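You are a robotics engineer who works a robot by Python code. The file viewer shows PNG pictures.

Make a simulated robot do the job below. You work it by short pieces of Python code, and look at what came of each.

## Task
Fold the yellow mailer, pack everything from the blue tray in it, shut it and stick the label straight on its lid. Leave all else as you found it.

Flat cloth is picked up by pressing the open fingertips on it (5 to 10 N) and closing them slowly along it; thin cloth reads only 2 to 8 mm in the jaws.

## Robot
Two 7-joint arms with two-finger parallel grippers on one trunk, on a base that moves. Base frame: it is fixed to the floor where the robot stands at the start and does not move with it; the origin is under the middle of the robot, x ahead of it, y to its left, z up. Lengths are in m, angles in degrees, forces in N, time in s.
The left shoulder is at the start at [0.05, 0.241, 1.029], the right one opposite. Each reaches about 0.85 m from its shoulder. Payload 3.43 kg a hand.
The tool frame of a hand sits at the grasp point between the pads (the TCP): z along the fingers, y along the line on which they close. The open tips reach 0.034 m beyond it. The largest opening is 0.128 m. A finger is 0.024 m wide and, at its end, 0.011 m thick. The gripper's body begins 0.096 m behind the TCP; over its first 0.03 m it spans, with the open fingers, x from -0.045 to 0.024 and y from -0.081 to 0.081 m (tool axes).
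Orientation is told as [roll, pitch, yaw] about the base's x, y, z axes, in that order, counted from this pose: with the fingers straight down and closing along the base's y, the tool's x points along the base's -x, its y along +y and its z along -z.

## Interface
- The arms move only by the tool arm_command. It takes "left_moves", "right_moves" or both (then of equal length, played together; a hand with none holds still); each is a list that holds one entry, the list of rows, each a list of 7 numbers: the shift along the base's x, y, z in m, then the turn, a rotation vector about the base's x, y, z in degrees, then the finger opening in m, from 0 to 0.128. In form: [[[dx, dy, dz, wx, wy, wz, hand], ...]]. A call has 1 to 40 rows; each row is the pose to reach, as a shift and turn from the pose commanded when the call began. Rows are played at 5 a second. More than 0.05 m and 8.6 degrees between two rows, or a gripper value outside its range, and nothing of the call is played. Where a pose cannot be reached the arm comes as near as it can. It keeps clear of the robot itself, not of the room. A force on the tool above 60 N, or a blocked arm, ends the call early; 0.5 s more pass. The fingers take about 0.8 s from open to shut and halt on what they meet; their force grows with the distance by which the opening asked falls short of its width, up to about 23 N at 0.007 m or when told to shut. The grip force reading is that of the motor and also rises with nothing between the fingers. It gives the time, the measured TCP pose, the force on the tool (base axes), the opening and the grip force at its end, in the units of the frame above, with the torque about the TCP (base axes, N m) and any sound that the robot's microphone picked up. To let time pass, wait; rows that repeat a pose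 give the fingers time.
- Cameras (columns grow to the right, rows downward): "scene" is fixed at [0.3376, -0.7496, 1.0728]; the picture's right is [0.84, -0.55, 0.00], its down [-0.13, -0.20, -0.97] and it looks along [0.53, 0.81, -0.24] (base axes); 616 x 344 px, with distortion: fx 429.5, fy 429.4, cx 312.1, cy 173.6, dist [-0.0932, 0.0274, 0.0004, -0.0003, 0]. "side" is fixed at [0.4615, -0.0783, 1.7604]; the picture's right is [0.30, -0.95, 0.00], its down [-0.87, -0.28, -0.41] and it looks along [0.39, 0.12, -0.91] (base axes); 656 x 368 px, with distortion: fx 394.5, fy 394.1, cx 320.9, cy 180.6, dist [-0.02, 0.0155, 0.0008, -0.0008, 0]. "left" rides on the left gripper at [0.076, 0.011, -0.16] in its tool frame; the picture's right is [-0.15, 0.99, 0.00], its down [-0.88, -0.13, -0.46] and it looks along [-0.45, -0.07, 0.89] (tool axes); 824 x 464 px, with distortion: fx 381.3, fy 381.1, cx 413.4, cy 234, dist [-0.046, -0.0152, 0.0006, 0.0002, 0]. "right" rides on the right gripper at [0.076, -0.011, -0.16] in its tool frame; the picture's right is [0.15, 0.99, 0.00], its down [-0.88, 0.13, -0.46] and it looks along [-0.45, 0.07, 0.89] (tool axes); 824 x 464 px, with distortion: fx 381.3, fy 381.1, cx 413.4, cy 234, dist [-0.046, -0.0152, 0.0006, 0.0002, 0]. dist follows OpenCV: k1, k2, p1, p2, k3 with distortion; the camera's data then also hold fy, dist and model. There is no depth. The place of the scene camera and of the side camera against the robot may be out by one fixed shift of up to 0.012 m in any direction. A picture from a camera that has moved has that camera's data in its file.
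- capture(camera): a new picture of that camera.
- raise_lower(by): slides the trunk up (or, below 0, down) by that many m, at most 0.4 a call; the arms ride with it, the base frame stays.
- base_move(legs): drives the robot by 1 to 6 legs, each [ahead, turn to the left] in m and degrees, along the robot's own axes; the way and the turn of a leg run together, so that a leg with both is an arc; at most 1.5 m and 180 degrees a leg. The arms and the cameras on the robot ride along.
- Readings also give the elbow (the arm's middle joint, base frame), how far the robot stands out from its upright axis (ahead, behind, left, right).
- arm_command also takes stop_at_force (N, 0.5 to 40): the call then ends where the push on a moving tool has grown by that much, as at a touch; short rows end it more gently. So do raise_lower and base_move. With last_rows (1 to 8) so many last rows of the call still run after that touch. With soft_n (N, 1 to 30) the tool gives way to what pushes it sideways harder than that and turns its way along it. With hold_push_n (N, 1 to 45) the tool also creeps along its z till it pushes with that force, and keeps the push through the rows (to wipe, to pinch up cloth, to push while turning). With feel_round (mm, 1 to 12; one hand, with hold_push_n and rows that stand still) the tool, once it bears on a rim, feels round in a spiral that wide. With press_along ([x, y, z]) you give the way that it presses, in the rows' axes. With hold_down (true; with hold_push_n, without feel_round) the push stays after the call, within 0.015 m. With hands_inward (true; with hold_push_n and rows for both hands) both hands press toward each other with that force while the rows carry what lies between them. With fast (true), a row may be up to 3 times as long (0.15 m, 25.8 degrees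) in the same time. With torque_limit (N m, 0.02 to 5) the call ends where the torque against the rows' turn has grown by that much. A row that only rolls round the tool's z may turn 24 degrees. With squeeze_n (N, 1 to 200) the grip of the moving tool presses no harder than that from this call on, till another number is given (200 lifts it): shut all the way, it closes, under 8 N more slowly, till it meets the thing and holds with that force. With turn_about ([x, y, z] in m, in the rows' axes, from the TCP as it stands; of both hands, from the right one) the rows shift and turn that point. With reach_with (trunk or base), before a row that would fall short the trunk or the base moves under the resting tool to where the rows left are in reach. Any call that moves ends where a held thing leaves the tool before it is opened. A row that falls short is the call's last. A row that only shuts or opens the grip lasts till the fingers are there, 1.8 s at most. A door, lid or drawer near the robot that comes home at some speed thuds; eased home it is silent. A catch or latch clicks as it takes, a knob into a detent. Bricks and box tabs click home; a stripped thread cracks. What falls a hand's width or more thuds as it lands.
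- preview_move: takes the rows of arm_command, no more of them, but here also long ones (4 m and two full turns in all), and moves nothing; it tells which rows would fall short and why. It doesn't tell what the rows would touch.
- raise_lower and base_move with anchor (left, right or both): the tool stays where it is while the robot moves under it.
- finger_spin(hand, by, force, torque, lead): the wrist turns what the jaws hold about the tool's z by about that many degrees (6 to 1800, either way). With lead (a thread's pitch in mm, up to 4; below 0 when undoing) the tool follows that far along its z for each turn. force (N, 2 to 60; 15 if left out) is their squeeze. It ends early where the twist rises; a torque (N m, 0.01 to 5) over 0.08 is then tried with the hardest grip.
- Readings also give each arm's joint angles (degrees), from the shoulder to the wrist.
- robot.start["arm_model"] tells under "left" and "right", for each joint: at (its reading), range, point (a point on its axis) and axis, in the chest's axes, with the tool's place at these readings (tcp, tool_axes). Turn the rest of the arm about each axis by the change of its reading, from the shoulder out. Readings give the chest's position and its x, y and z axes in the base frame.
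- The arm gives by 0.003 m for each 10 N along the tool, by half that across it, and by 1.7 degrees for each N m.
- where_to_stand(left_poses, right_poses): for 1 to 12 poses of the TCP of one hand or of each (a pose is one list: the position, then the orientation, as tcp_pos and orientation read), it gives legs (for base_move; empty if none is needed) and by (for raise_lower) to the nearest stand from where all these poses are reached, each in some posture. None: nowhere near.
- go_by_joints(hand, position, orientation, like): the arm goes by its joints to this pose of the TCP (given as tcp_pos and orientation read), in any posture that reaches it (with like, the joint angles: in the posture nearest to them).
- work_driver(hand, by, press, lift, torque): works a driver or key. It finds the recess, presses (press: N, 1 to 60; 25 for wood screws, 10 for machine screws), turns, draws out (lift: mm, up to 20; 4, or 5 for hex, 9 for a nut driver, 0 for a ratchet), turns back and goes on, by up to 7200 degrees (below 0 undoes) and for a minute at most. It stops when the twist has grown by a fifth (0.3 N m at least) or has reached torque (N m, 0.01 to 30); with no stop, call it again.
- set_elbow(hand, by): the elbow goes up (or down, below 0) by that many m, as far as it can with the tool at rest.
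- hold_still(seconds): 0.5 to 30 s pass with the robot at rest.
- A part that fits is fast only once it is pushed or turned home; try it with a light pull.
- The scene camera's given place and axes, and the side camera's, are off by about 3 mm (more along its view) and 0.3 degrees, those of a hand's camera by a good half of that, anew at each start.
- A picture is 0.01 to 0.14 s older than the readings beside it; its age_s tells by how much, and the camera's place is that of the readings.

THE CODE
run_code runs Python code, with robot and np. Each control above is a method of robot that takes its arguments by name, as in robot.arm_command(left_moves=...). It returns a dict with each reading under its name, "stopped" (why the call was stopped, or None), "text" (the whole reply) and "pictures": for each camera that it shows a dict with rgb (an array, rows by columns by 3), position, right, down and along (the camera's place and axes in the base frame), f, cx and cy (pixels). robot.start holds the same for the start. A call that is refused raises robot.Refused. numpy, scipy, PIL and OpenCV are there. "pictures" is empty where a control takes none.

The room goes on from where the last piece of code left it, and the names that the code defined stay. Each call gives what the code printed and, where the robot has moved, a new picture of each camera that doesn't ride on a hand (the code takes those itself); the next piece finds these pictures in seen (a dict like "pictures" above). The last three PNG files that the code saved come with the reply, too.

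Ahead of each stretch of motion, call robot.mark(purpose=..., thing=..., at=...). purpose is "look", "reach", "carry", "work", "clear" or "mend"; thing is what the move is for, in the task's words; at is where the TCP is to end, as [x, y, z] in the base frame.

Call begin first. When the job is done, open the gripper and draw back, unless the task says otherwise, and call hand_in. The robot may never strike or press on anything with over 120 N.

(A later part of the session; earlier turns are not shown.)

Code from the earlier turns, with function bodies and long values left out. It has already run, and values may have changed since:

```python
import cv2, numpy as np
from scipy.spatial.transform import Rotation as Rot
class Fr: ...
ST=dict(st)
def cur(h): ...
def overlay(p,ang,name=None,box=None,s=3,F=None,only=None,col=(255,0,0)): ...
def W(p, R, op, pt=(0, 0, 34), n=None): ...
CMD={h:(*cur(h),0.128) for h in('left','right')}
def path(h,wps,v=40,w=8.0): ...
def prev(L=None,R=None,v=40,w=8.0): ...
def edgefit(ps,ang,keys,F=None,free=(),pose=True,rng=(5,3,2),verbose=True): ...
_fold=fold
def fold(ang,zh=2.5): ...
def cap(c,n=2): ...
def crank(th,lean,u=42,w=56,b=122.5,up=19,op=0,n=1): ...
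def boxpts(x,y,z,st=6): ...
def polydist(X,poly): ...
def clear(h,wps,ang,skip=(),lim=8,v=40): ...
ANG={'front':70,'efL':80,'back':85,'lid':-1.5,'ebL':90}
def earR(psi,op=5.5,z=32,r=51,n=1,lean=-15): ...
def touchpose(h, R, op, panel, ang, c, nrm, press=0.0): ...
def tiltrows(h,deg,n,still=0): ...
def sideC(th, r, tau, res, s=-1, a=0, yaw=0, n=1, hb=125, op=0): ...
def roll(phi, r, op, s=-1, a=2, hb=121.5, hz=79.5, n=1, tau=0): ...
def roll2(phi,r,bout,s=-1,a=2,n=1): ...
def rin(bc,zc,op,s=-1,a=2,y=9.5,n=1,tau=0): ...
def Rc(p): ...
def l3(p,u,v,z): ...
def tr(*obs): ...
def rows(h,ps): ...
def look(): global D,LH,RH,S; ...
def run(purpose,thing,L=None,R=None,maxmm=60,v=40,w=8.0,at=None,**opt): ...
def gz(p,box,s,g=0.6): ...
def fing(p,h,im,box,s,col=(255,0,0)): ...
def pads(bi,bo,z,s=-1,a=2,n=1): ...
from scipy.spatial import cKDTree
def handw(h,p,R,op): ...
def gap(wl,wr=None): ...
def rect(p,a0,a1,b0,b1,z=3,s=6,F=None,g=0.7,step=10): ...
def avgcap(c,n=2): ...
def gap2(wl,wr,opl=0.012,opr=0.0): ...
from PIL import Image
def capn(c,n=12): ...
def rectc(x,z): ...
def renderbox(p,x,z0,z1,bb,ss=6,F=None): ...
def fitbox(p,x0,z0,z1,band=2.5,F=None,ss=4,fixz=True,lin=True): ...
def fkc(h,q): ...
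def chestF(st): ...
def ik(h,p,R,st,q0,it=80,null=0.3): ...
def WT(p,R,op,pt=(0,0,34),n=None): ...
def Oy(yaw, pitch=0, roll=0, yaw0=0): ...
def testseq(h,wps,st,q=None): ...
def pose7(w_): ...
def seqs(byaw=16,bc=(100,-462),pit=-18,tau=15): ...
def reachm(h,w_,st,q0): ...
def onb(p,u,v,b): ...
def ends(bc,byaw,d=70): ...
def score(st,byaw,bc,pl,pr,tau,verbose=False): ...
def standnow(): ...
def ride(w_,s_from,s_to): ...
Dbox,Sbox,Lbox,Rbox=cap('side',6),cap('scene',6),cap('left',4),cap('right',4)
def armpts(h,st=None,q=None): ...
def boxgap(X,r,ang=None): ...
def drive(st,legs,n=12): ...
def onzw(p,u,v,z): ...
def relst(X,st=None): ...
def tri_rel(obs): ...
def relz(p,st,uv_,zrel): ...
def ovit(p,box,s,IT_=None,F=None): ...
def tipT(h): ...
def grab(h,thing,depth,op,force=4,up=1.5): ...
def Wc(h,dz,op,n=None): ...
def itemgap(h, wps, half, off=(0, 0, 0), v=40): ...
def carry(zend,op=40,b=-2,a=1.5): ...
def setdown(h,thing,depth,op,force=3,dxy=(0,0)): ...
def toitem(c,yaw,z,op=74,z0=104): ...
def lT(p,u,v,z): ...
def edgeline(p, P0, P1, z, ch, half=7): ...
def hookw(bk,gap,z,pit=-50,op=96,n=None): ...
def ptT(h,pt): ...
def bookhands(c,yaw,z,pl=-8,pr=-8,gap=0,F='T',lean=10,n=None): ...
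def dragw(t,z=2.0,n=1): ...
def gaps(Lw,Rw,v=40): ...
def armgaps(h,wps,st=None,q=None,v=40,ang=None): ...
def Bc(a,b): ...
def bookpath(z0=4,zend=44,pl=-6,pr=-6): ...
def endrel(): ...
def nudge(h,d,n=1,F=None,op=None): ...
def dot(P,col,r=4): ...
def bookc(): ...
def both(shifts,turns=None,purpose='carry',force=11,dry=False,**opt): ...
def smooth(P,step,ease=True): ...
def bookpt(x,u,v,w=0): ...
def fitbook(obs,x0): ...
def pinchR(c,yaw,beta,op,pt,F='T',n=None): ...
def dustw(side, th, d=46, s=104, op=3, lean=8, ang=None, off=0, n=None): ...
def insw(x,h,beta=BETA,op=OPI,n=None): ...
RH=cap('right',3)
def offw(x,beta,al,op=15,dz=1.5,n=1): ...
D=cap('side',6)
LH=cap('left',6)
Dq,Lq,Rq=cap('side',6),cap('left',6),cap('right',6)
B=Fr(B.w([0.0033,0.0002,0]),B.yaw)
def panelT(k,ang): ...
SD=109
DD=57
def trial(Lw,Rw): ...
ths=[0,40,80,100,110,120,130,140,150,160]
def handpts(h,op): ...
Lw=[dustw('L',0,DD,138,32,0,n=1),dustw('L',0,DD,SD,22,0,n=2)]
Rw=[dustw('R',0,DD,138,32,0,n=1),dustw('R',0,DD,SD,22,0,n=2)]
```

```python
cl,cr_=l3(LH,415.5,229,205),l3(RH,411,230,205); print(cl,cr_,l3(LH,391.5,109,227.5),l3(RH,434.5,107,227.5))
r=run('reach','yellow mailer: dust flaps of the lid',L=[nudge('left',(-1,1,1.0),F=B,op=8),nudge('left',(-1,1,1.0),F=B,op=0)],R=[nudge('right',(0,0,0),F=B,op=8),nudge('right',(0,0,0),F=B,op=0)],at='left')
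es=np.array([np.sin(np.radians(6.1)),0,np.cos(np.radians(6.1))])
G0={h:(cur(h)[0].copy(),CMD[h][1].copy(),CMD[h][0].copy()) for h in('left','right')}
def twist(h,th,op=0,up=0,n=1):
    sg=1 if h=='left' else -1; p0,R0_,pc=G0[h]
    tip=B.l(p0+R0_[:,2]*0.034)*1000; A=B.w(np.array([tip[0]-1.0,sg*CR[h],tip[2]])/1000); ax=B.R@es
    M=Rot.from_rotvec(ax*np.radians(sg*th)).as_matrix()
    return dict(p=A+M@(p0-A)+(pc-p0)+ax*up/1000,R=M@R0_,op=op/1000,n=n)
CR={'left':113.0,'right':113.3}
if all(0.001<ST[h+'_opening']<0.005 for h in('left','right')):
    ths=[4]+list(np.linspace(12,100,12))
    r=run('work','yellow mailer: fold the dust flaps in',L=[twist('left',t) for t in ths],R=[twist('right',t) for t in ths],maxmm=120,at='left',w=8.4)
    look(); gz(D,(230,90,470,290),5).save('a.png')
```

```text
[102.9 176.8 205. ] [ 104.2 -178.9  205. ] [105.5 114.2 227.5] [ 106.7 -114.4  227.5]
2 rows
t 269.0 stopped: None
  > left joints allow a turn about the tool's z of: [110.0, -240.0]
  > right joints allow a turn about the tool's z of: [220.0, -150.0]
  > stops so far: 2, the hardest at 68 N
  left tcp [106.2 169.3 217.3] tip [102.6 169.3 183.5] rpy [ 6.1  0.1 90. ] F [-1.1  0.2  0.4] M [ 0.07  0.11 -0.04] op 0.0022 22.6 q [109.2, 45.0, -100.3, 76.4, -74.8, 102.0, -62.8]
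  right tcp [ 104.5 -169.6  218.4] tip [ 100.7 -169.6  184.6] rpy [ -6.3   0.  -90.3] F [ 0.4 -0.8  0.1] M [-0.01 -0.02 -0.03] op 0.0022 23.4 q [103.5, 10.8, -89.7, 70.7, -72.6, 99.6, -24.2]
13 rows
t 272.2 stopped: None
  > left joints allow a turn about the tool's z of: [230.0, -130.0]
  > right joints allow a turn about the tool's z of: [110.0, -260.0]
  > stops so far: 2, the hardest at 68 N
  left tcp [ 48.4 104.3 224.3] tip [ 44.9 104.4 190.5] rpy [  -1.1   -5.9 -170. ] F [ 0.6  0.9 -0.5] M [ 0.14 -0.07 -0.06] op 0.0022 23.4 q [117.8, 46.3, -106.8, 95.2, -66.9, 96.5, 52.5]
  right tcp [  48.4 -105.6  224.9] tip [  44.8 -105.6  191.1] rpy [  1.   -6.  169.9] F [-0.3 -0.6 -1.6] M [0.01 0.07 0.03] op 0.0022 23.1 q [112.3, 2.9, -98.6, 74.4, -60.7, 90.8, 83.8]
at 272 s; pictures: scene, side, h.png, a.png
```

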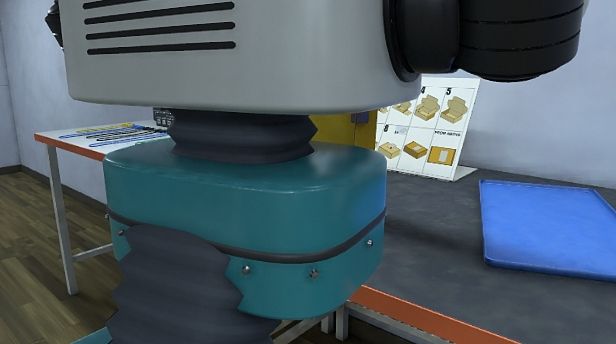

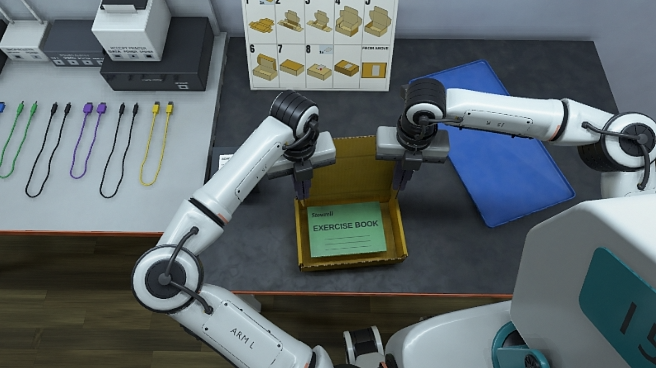

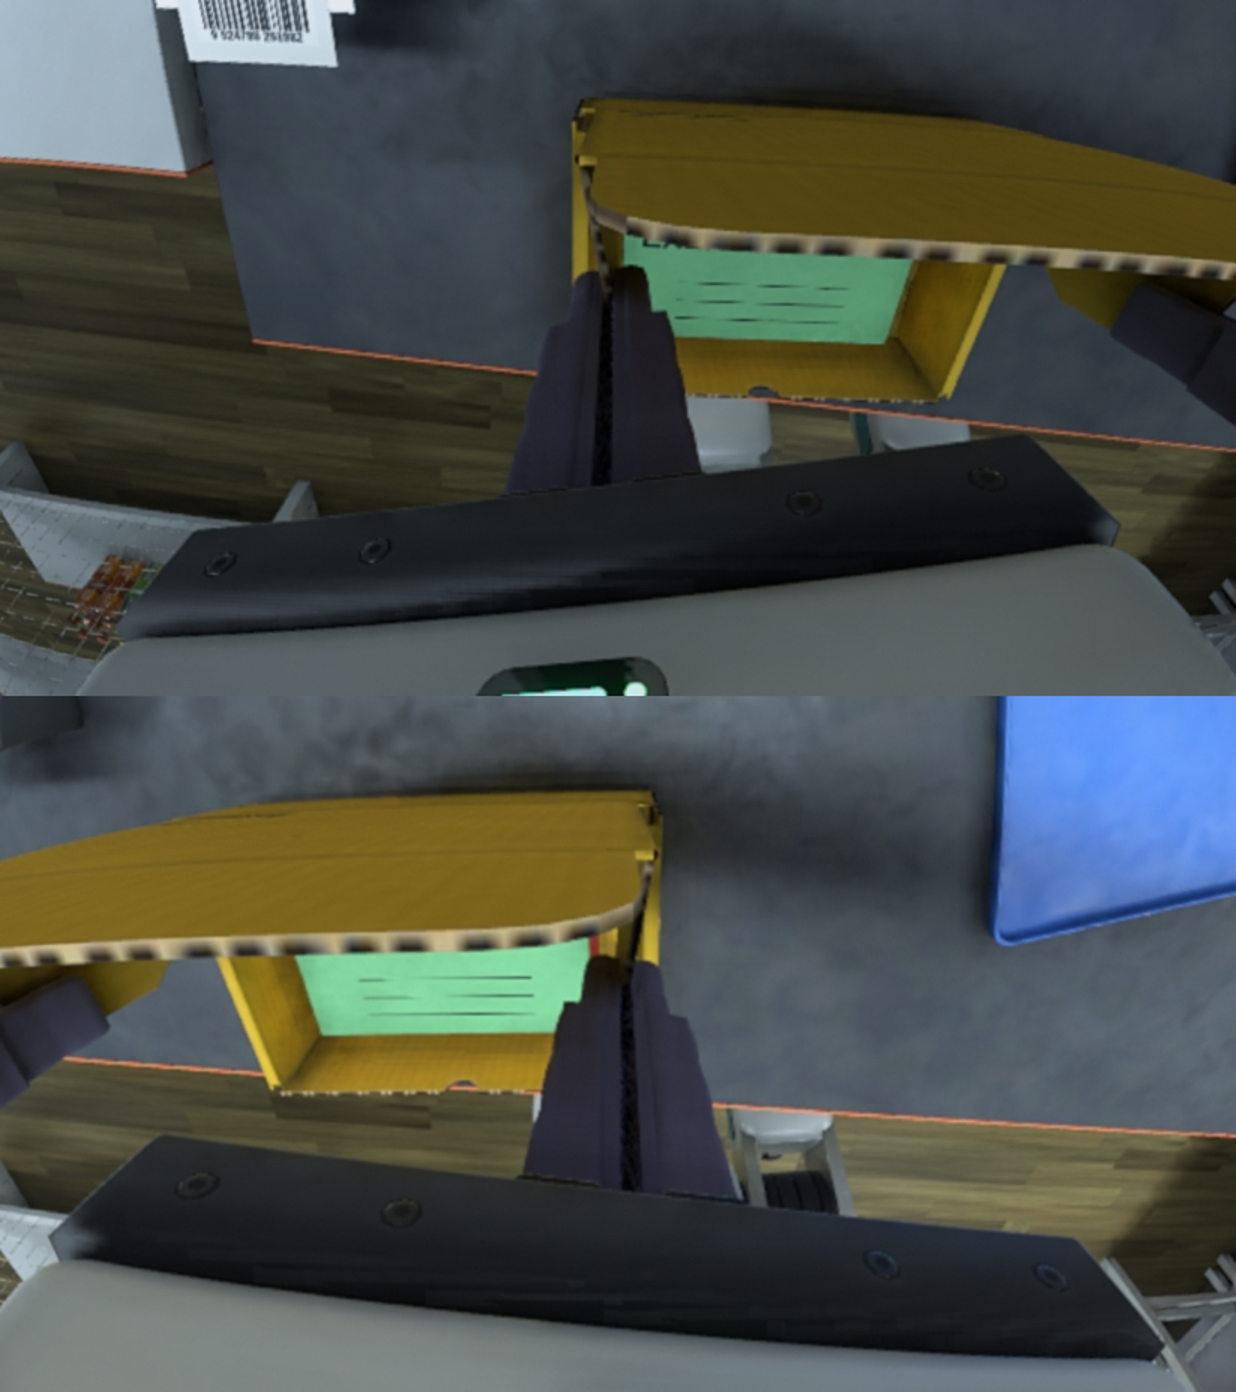

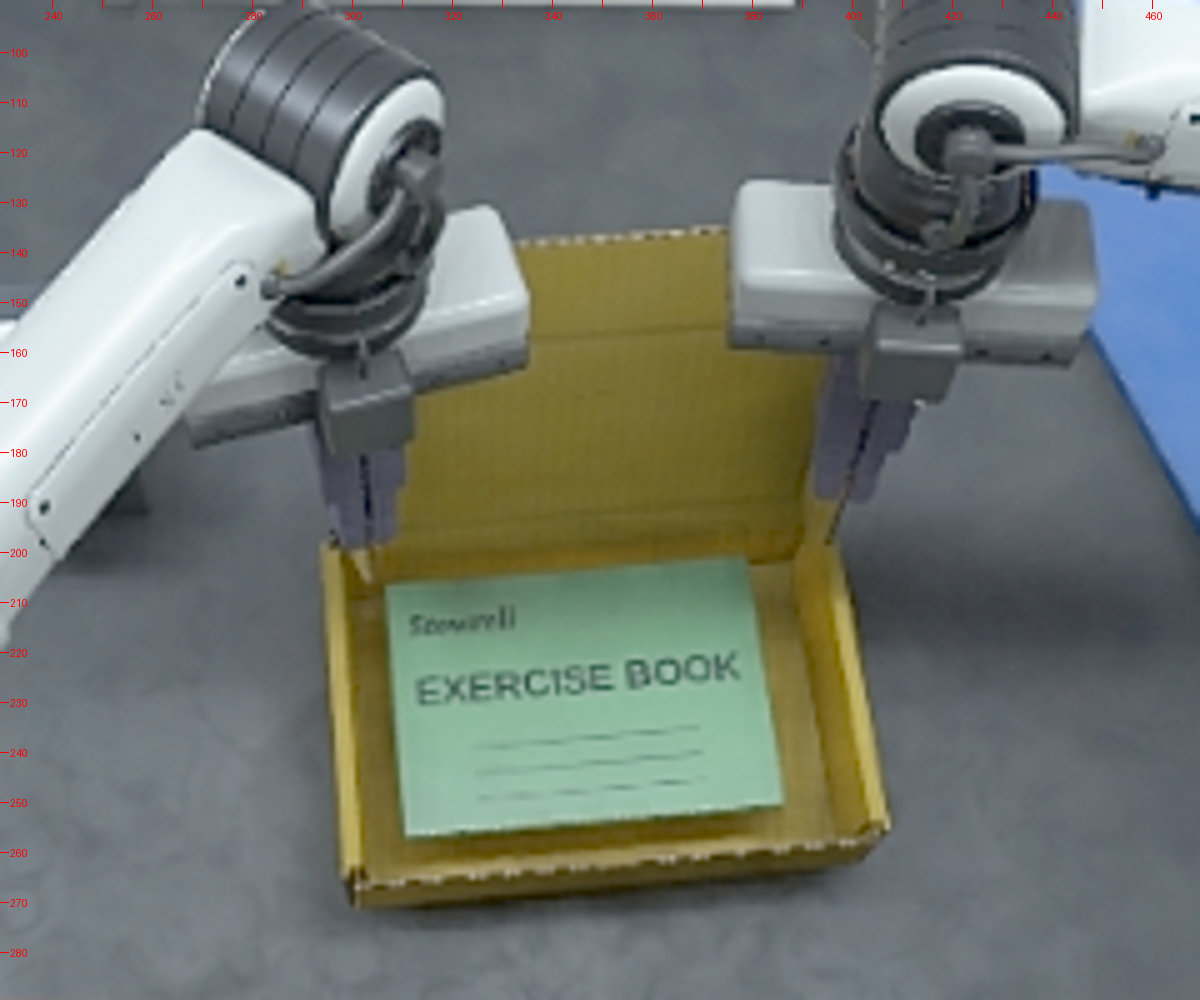

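```python
TL=[108,116,124,132,140,148,155,160,160,152,144,136,128,120,112,104,96,89,84]+[84]*9
TR=[100]*10+[104,111,119,127,135,143,151,157,160,160,152,144,136,128,120,112,104,96]
TL+= [84,84]; TR+=[89,84]
Lw=[twist('left',t) for t in TL]; Rw=[twist('right',t) for t in TR]
print(len(TL),len(TR),gaps(Lw,Rw))
n1=20
r=run('work','yellow mailer: fold the dust flaps in',L=Lw[:n1],R=Rw[:n1],maxmm=120,at='left',w=8.4)
look(); gz(D,(230,90,470,290),5).save('a.png')
```

```text
30 30 [53, 48, 45, 45, 47, 48, 46, 46, 46, 47, 44, 37, 24, 23, 37, 45, 50, 54, 60, 60, 59, 62, 61, 57, 59, 66, 75, 85, 91, 94]
20 rows
t 276.4 stopped: None
  > left joints allow a turn about the tool's z of: [210.0, -140.0]
  > right joints allow a turn about the tool's z of: [40.0, -310.0]
  > stops so far: 2, the hardest at 68 N
  left tcp [ 48.2 123.8 224.1] tip [ 44.5 124.  190.3] rpy [  0.3  -6.3 174.7] F [4.3 3.3 0.3] M [0.02 0.14 0.24] op 0.0022 22.9 q [116.6, 48.4, -105.3, 94.3, -68.5, 98.5, 35.0]
  right tcp [ 83.2 -62.2 221.4] tip [ 79.7 -62.2 187.6] rpy [  5.5  -2.1 111.1] F [-6.1 -3.7  1. ] M [ 0.05 -0.06  0.64] op 0.0021 22.5 q [113.2, -9.9, -106.3, 53.5, -54.3, 91.2, 132.5]
at 276 s; pictures: scene, side, h.png, a.png
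```

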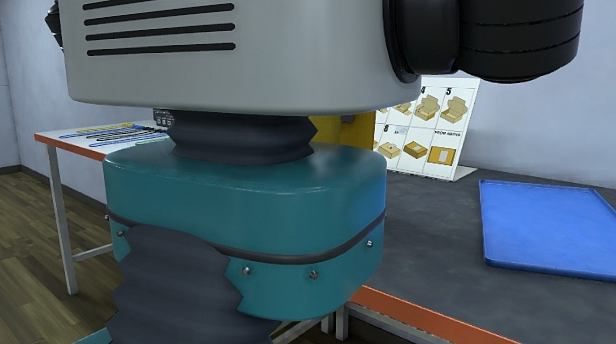

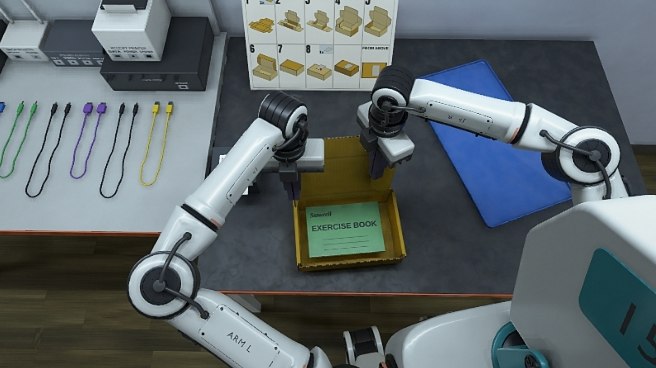

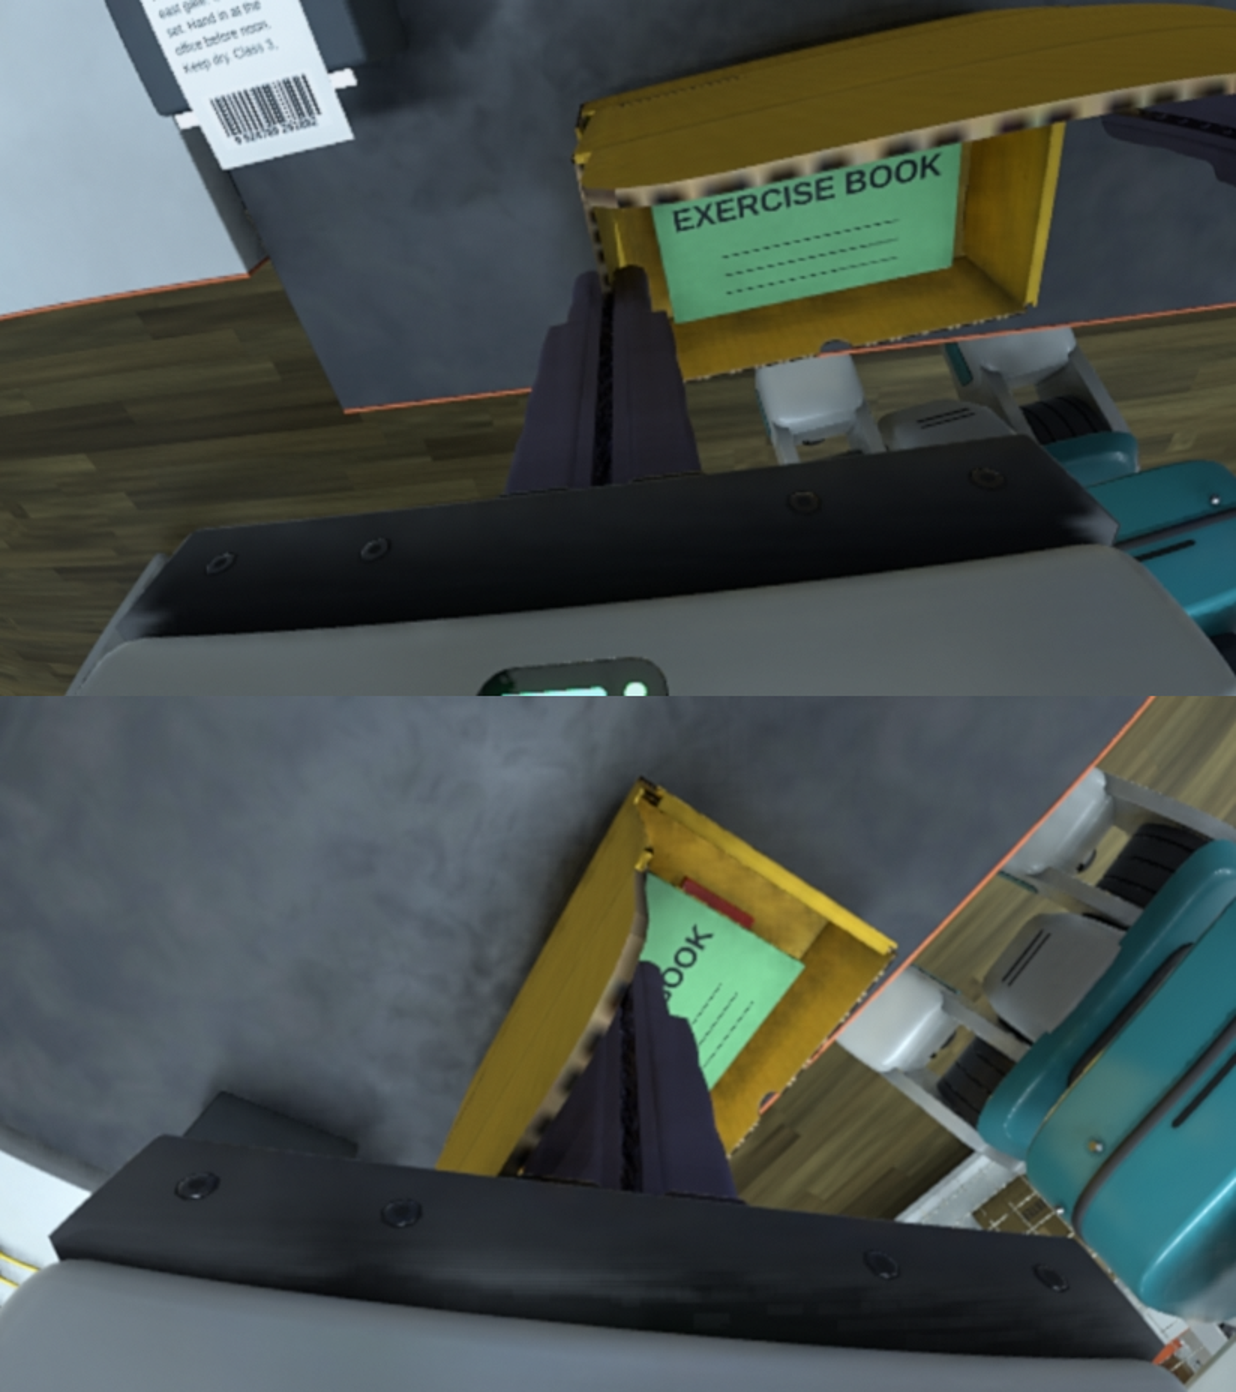

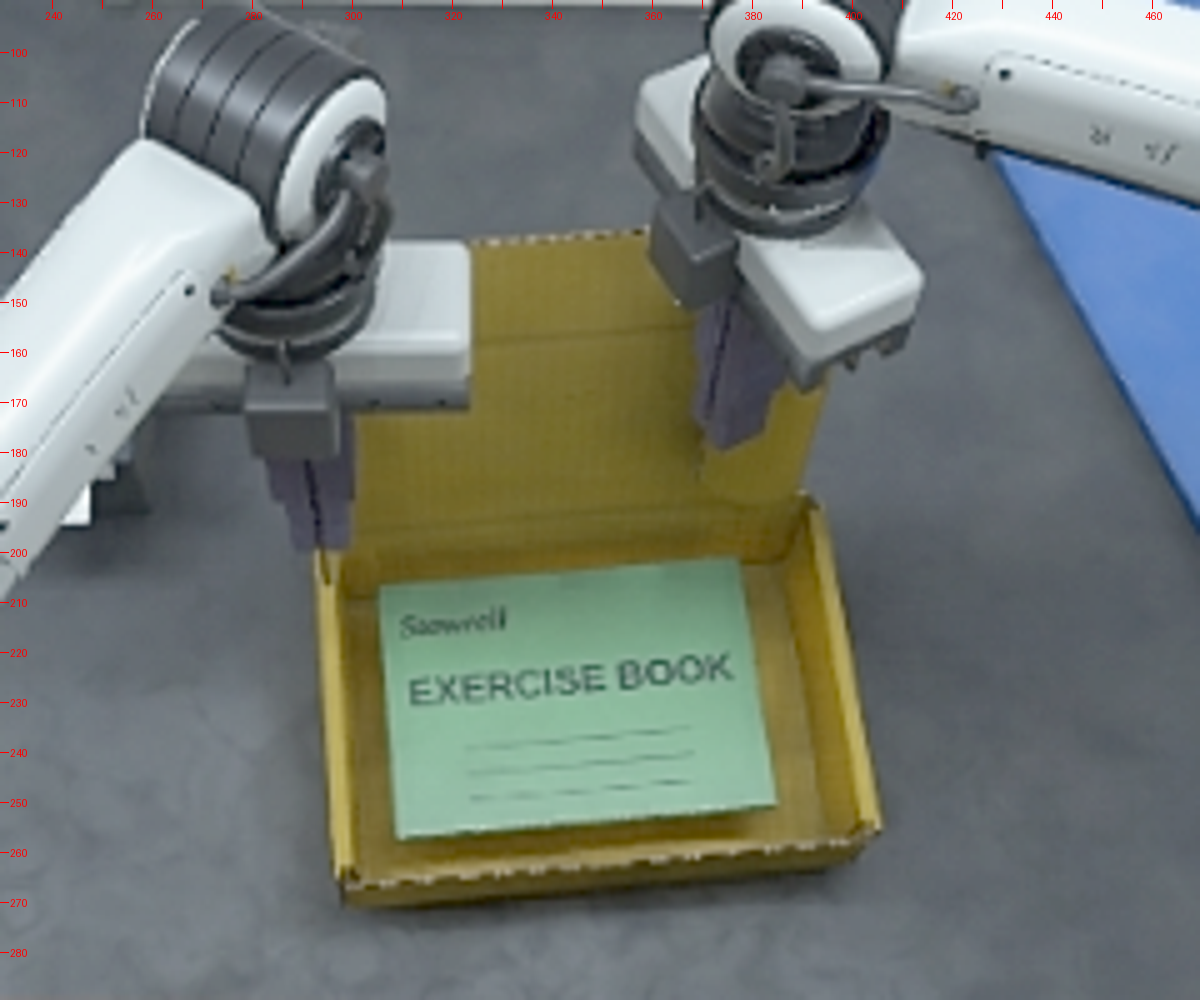

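```python
Lw=[twist('left',84) for t in TR[20:]]+[twist('left',82,op=36)]; Rw=[twist('right',t) for t in TR[20:]]+[twist('right',82,op=36)]
r=run('work','yellow mailer: fold the dust flaps in',L=Lw,R=Rw,maxmm=120,w=8.4)
look(); gz(D,(230,90,470,290),5).save('a.png')
Image.fromarray(np.hstack([np.array(gz(LH,(320,40,520,260),3)),np.array(gz(RH,(320,40,520,260),3))])).save('b.png')
```

```text
11 rows
t 279.2 stopped: None
  > left joints allow a turn about the tool's z of: [210.0, -150.0]
  > right joints allow a turn about the tool's z of: [130.0, -240.0]
  > stops so far: 2, the hardest at 68 N
  left tcp [ 47.6 121.1 224.5] tip [ 43.9 121.1 190.7] rpy [  0.9  -6.1 171.9] F [ 1.4 -0.4  0.1] M [ 0.03 -0.02 -0.01] op 0.0358 0.1 q [116.3, 48.6, -104.9, 94.6, -68.5, 98.5, 32.5]
  right tcp [  48.9 -124.5  225.7] tip [  45.2 -124.4  191.9] rpy [  -1.    -6.2 -171.8] F [0.2 1.  0. ] M [-0.01  0.04  0.  ] op 0.0359 0.0 q [111.3, 6.2, -96.9, 77.4, -62.3, 92.1, 66.1]
at 279 s; pictures: scene, side, h.png, a.png, b.png
```

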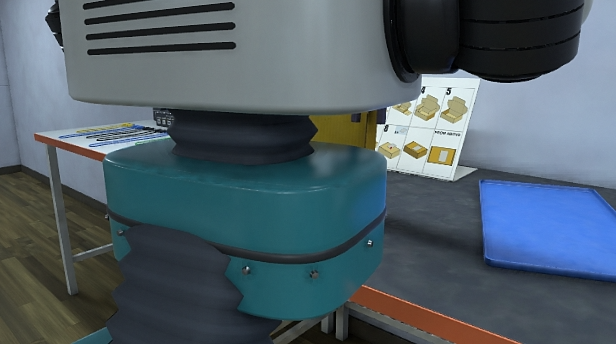

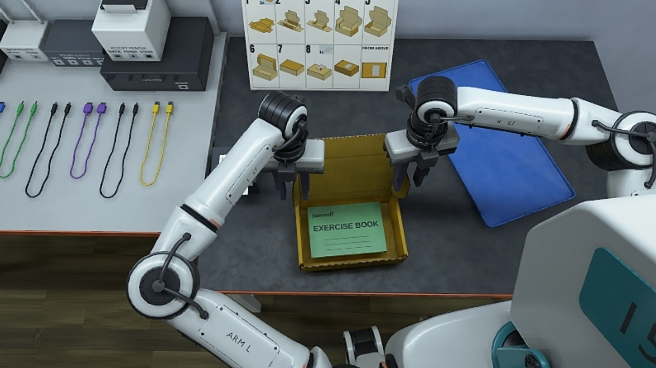

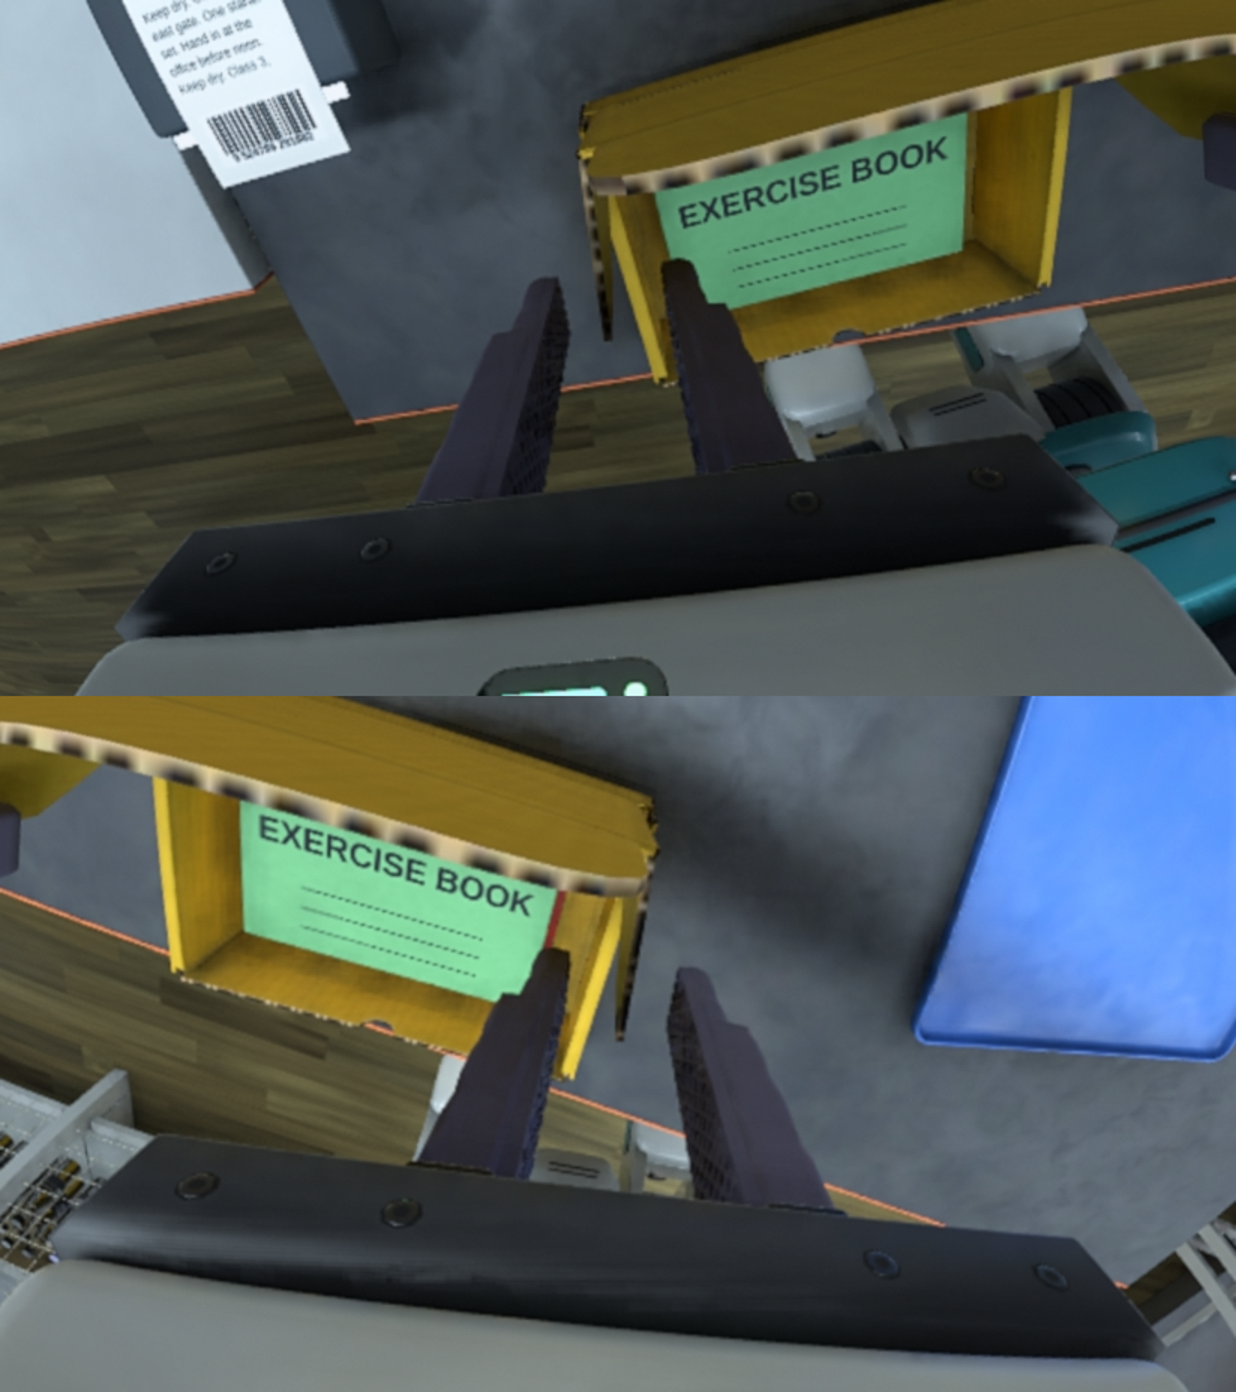

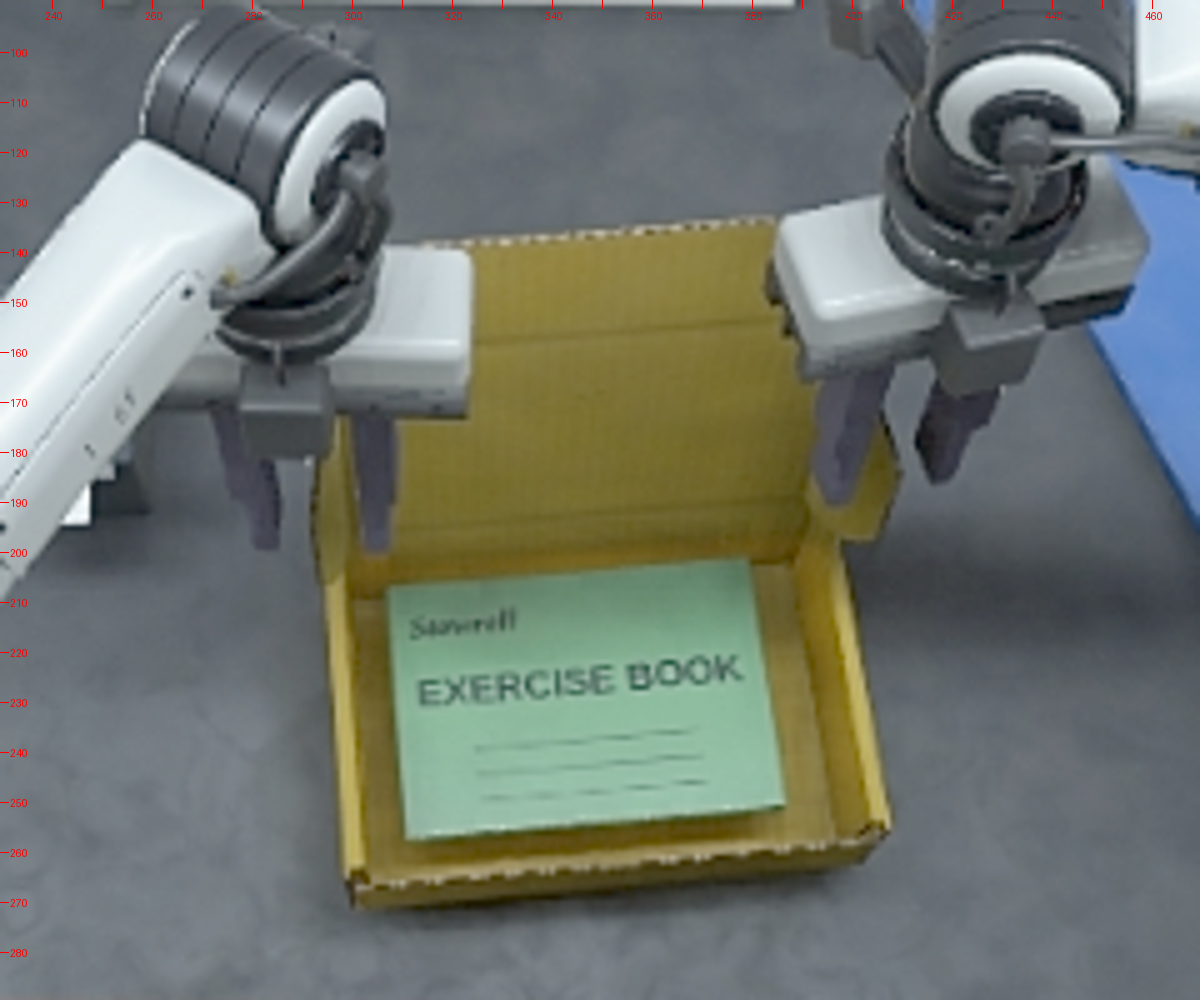

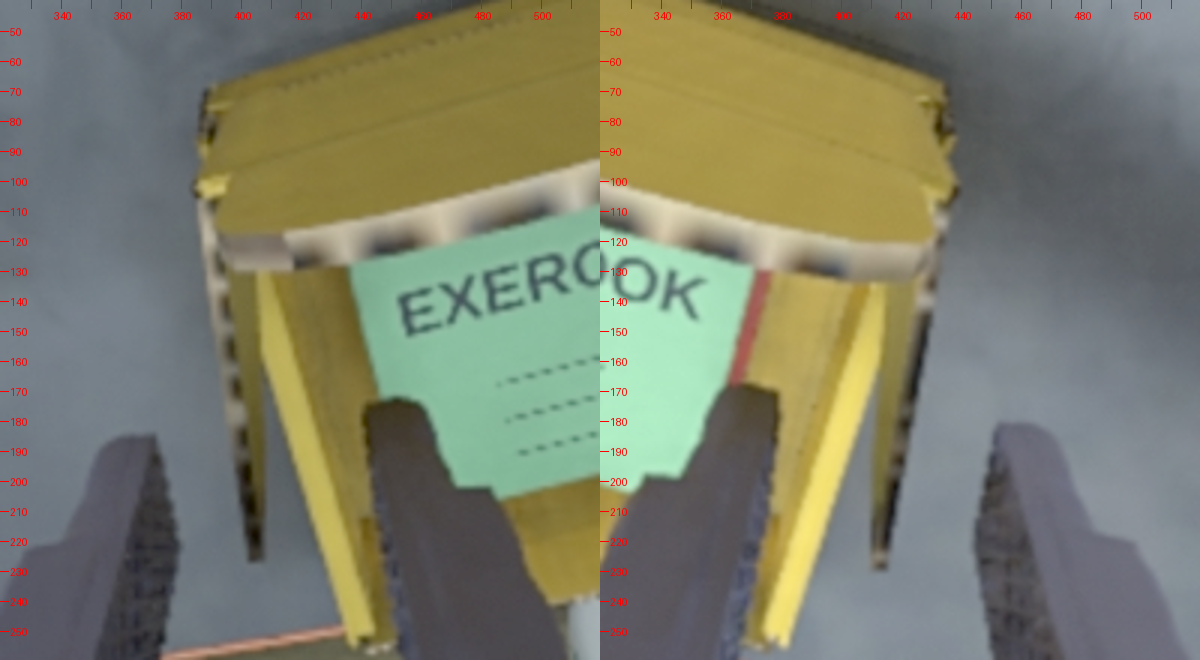

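```python
Dq,Lq,Rq=cap('side',6),cap('left',6),cap('right',6)
for nm_,p_,pts_ in(('L',Lq,[(404.3,226,212),(388,106,227.5),(439,253,77.5),(407,148,77.5)]),('R',Rq,[(412.3,228.5,212),(433,107,227.5),(378,254,77.5),(410,147,77.5)])):
    X=[l3(p_,*q_) for q_ in pts_]; print(nm_,[x.tolist() for x in X],'splay',np.degrees(np.arctan2(abs(X[0][1])-abs(X[1][1]),X[1][0]-X[0][0])).round(1))
ANG.update(duL=80,duR=81)
Bn,an_=edgefit([Dq,Lq,Rq],ANG,['floor','front','back','outL','outR','brL','brR'],B,free=())
print('label',[l3(Lq,u/1.5,v/1.5,77).tolist() for u,v in((225,189),(350,151))])
Lab1=Lq
overlay(Dq,ANG,'a.png',(250,110,450,290),6,only=('lid','tuck','duR','brR','duL','brL','front'),F=Bn)
gz(Lq,(80,0,300,160),5,g=1).save('b.png')
```

```text
L [[43.2, 125.6, 212.0], [105.6, 113.3, 227.5], [-76.1, 125.6, 77.5], [33.9, 124.7, 77.5]] splay 11.2
R [[39.0, -126.0, 212.0], [104.2, -115.8, 227.5], [-82.4, -121.5, 77.5], [31.2, -121.1, 77.5]] splay 8.9
edgefit [ 2.5  2.7 -0.4] n [104, 102, 1] med 0.24 | in BT [-8.8  5.8  0. ] 2.32
label [[112.5, 313.8, 77.0], [109.1, 240.0, 77.0]]
at 279 s; pictures: a.png, b.png
```

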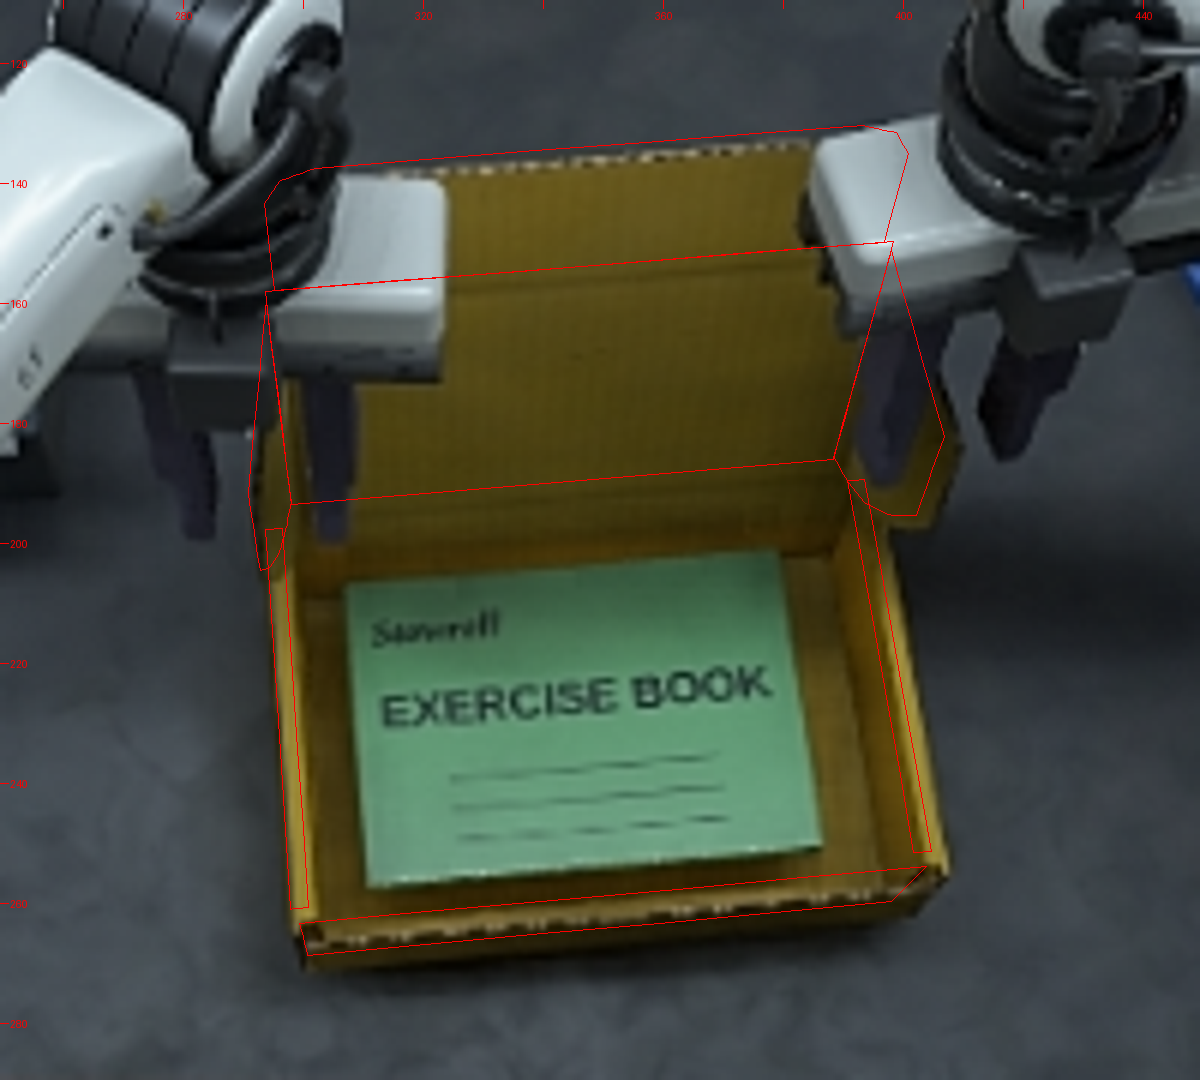

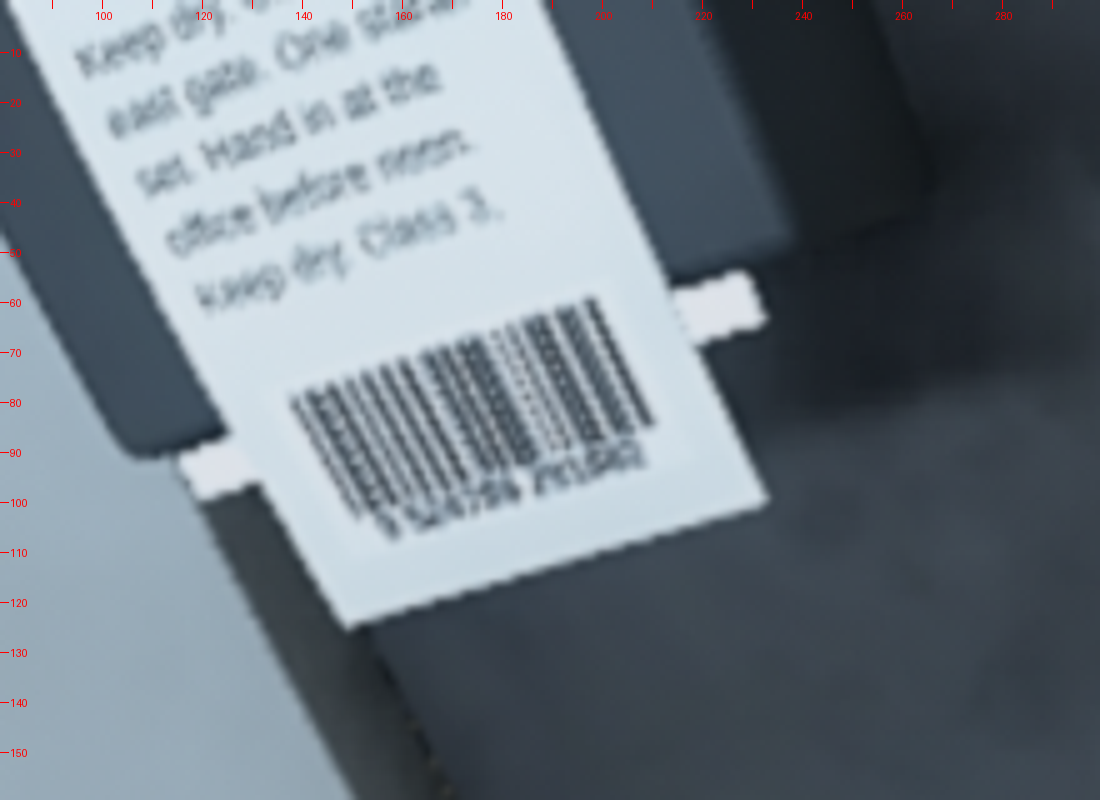

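```python
B=Fr(B.w([-0.001,0.001,0]),B.yaw-0.8); ANG.update(duL=79,duR=81,tuck=0,lid=0)
def tuckw(th,lam=0,d=42,b=30,gam=45,op=0,off=0,back=0,n=None,ang=None):
    an=dict(ang or ANG,tuck=th,lid=lam); R,t=panelT('tuck',an)
    ed,eb,en=R[:,0],R[:,1],R[:,2]; g=np.radians(gam)
    z=-(ed*np.cos(g)+eb*np.sin(g)); x=ed*np.sin(g)-eb*np.cos(g)
    P=R@np.array([315+d,b,1.5+off])+t-z*back
    return W(P,np.c_[x,np.cross(z,x),z],op,n=n)
def lidw(lam,rho,gap=0,b=-55,op=60,pit=0,ang=None,n=None,pt=(-12,0,34)):
    an=dict(ang or ANG,lid=lam); R,t=panelT('lid',an)
    return W(R@np.array([156+rho,b,-gap])+t,Oy(0,pit,0,-180),op,pt=pt,n=n)
upL=twist('left',82,op=36,up=42,n=1); upR=twist('right',82,op=36,up=42,n=1)
Lw=[upL,W((62,128,290),Oy(0,6,-18,140),36,n=5),tuckw(0,op=36,back=62,n=6),tuckw(0,op=32,back=25,n=1)]
Rw=[upR,W((75,-165,236),Oy(0,6,0,-176),45,n=2),W((140,-150,232),Oy(0,7,0,-180),56,n=3),lidw(0,148,22,pit=8,n=4)]
Rw[-1]['n']=7
print(len(path('left',Lw)),len(path('right',Rw)),gaps(Lw,Rw)); clear('left',Lw,ANG,lim=14); print('R'); clear('right',Rw,ANG,lim=14)
prev(L=Lw,R=Rw)
ths=[0,20,40,60,80,103]
trial([tuckw(t,op=3) for t in ths],None)
q=ST['left_joint angles']
for t in ths:
    w_=tuckw(t,op=3); q,err,mg,el=ik('left',w_['p'],w_['R'],standnow(),q,it=120); polys=fold(dict(ANG,tuck=t),1.5)[0]
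    XL={k:B.l(w_['p']+v@w_['R'].T/1000)*1000 for k,v in handpts('left',0.003).items()}
    print(t,round(err),round(mg),q.round(),el.round(),{k:min((round(polydist(v,pl).min()),pn) for pn,pl in polys.items() if pn!='tuck') for k,v in XL.items()})
```

```text
14 13 [97, 126, 156, 170, 183, 194, 189, 171, 152, 133, 113, 91, 67, 47]
 row 8 ['fing-tuck 9']
 row 9 ['fing-tuck 1']
 row 10 ['fing-tuck 1']
 row 11 ['fing-tuck 1']
 row 12 ['fing-tuck 10']
 row 14 ['fing-tuck 14']
R
 row 2 ['fing-duR 11']
 row 4 ['fing-lid 9', 'fing-tuck 7', 'fing-duR 11']
 row 5 ['fing-lid 3', 'fing-tuck 1', 'fing-duR 7']
14 rows: right hand would fall short: row 12, 13, 14 (row 12: the arm would meet the robot's body; short by 0.011 m and 0.0 degrees; no clear posture reaches the last pose from here; it does with the base 0.1 m ahead and 0.0 to the left; it does with the tool turned by [14.0, -6.0, -2.0] degrees about the base axes; with reach_with the robot looks for a place from which the rows are in reach)
left hand would fall short: row 6 (row 6: joint 3, 7 at its end (1 is at the shoulder); short by 0.018 m and 18.0 degrees; another posture of the arm reaches the last pose; with reach_with the robot looks for a place from which the rows are in reach)
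0 0 23 [101.  47. -84.  70. -44.  92. -61.] [-170.  293.  384.] {'fing': (33, 'lid'), 'body': (112, 'lid'), 'cam': (204, 'lid'), 'wrist': (175, 'lid')}
20 0 40 [ 99.  62. -81.  94. -50.  75. -67.] [-234.  335.  370.] {'fing': (33, 'lid'), 'body': (112, 'lid'), 'cam': (204, 'lid'), 'wrist': (175, 'lid')}
40 0 32 [ 95.  75. -79. 112. -56.  56. -76.] [-301.  358.  353.] {'fing': (33, 'lid'), 'body': (97, 'duL'), 'cam': (188, 'duL'), 'wrist': (161, 'duL')}
60 0 18 [ 87.  87. -80. 126. -58.  34. -93.] [-364.  365.  342.] {'fing': (33, 'lid'), 'body': (74, 'duL'), 'cam': (164, 'duL'), 'wrist': (139, 'duL')}
80 0 12 [  85.   93.  -94.  132.  -27.   13. -150.] [-399.  362.  339.] {'fing': (32, 'lid'), 'body': (56, 'duL'), 'cam': (144, 'duL'), 'wrist': (121, 'duL')}
103 377 0 [  99.   90. -128.  128.   53.   28. -172.] [-380.  364.  332.] {'fing': (29, 'lid'), 'body': (34, 'duL'), 'cam': (105, 'front'), 'wrist': (102, 'brL')}
at 279 s; pictures: scene, side
```

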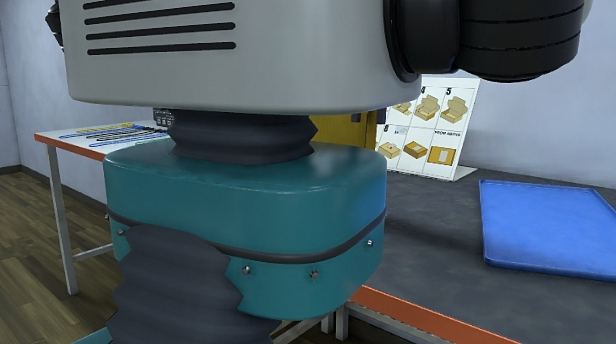

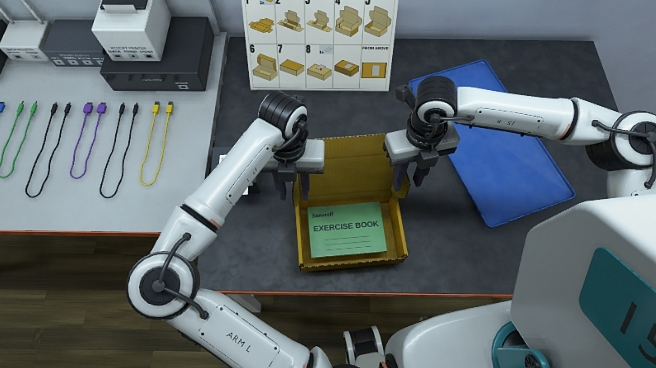

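```python
import time
print(ANG)
look()
```

```text
{'front': 87.5, 'efL': 90, 'back': 83.9, 'lid': 0, 'ebL': 90, 'efR': 90, 'ebR': 90, 'outR': 90, 'brR': 90, 'inR': 90, 'outL': 90, 'brL': 90, 'inL': 90, 'duL': 79, 'duR': 81, 'tuck': 0}
at 279 s; pictures: h.png
```

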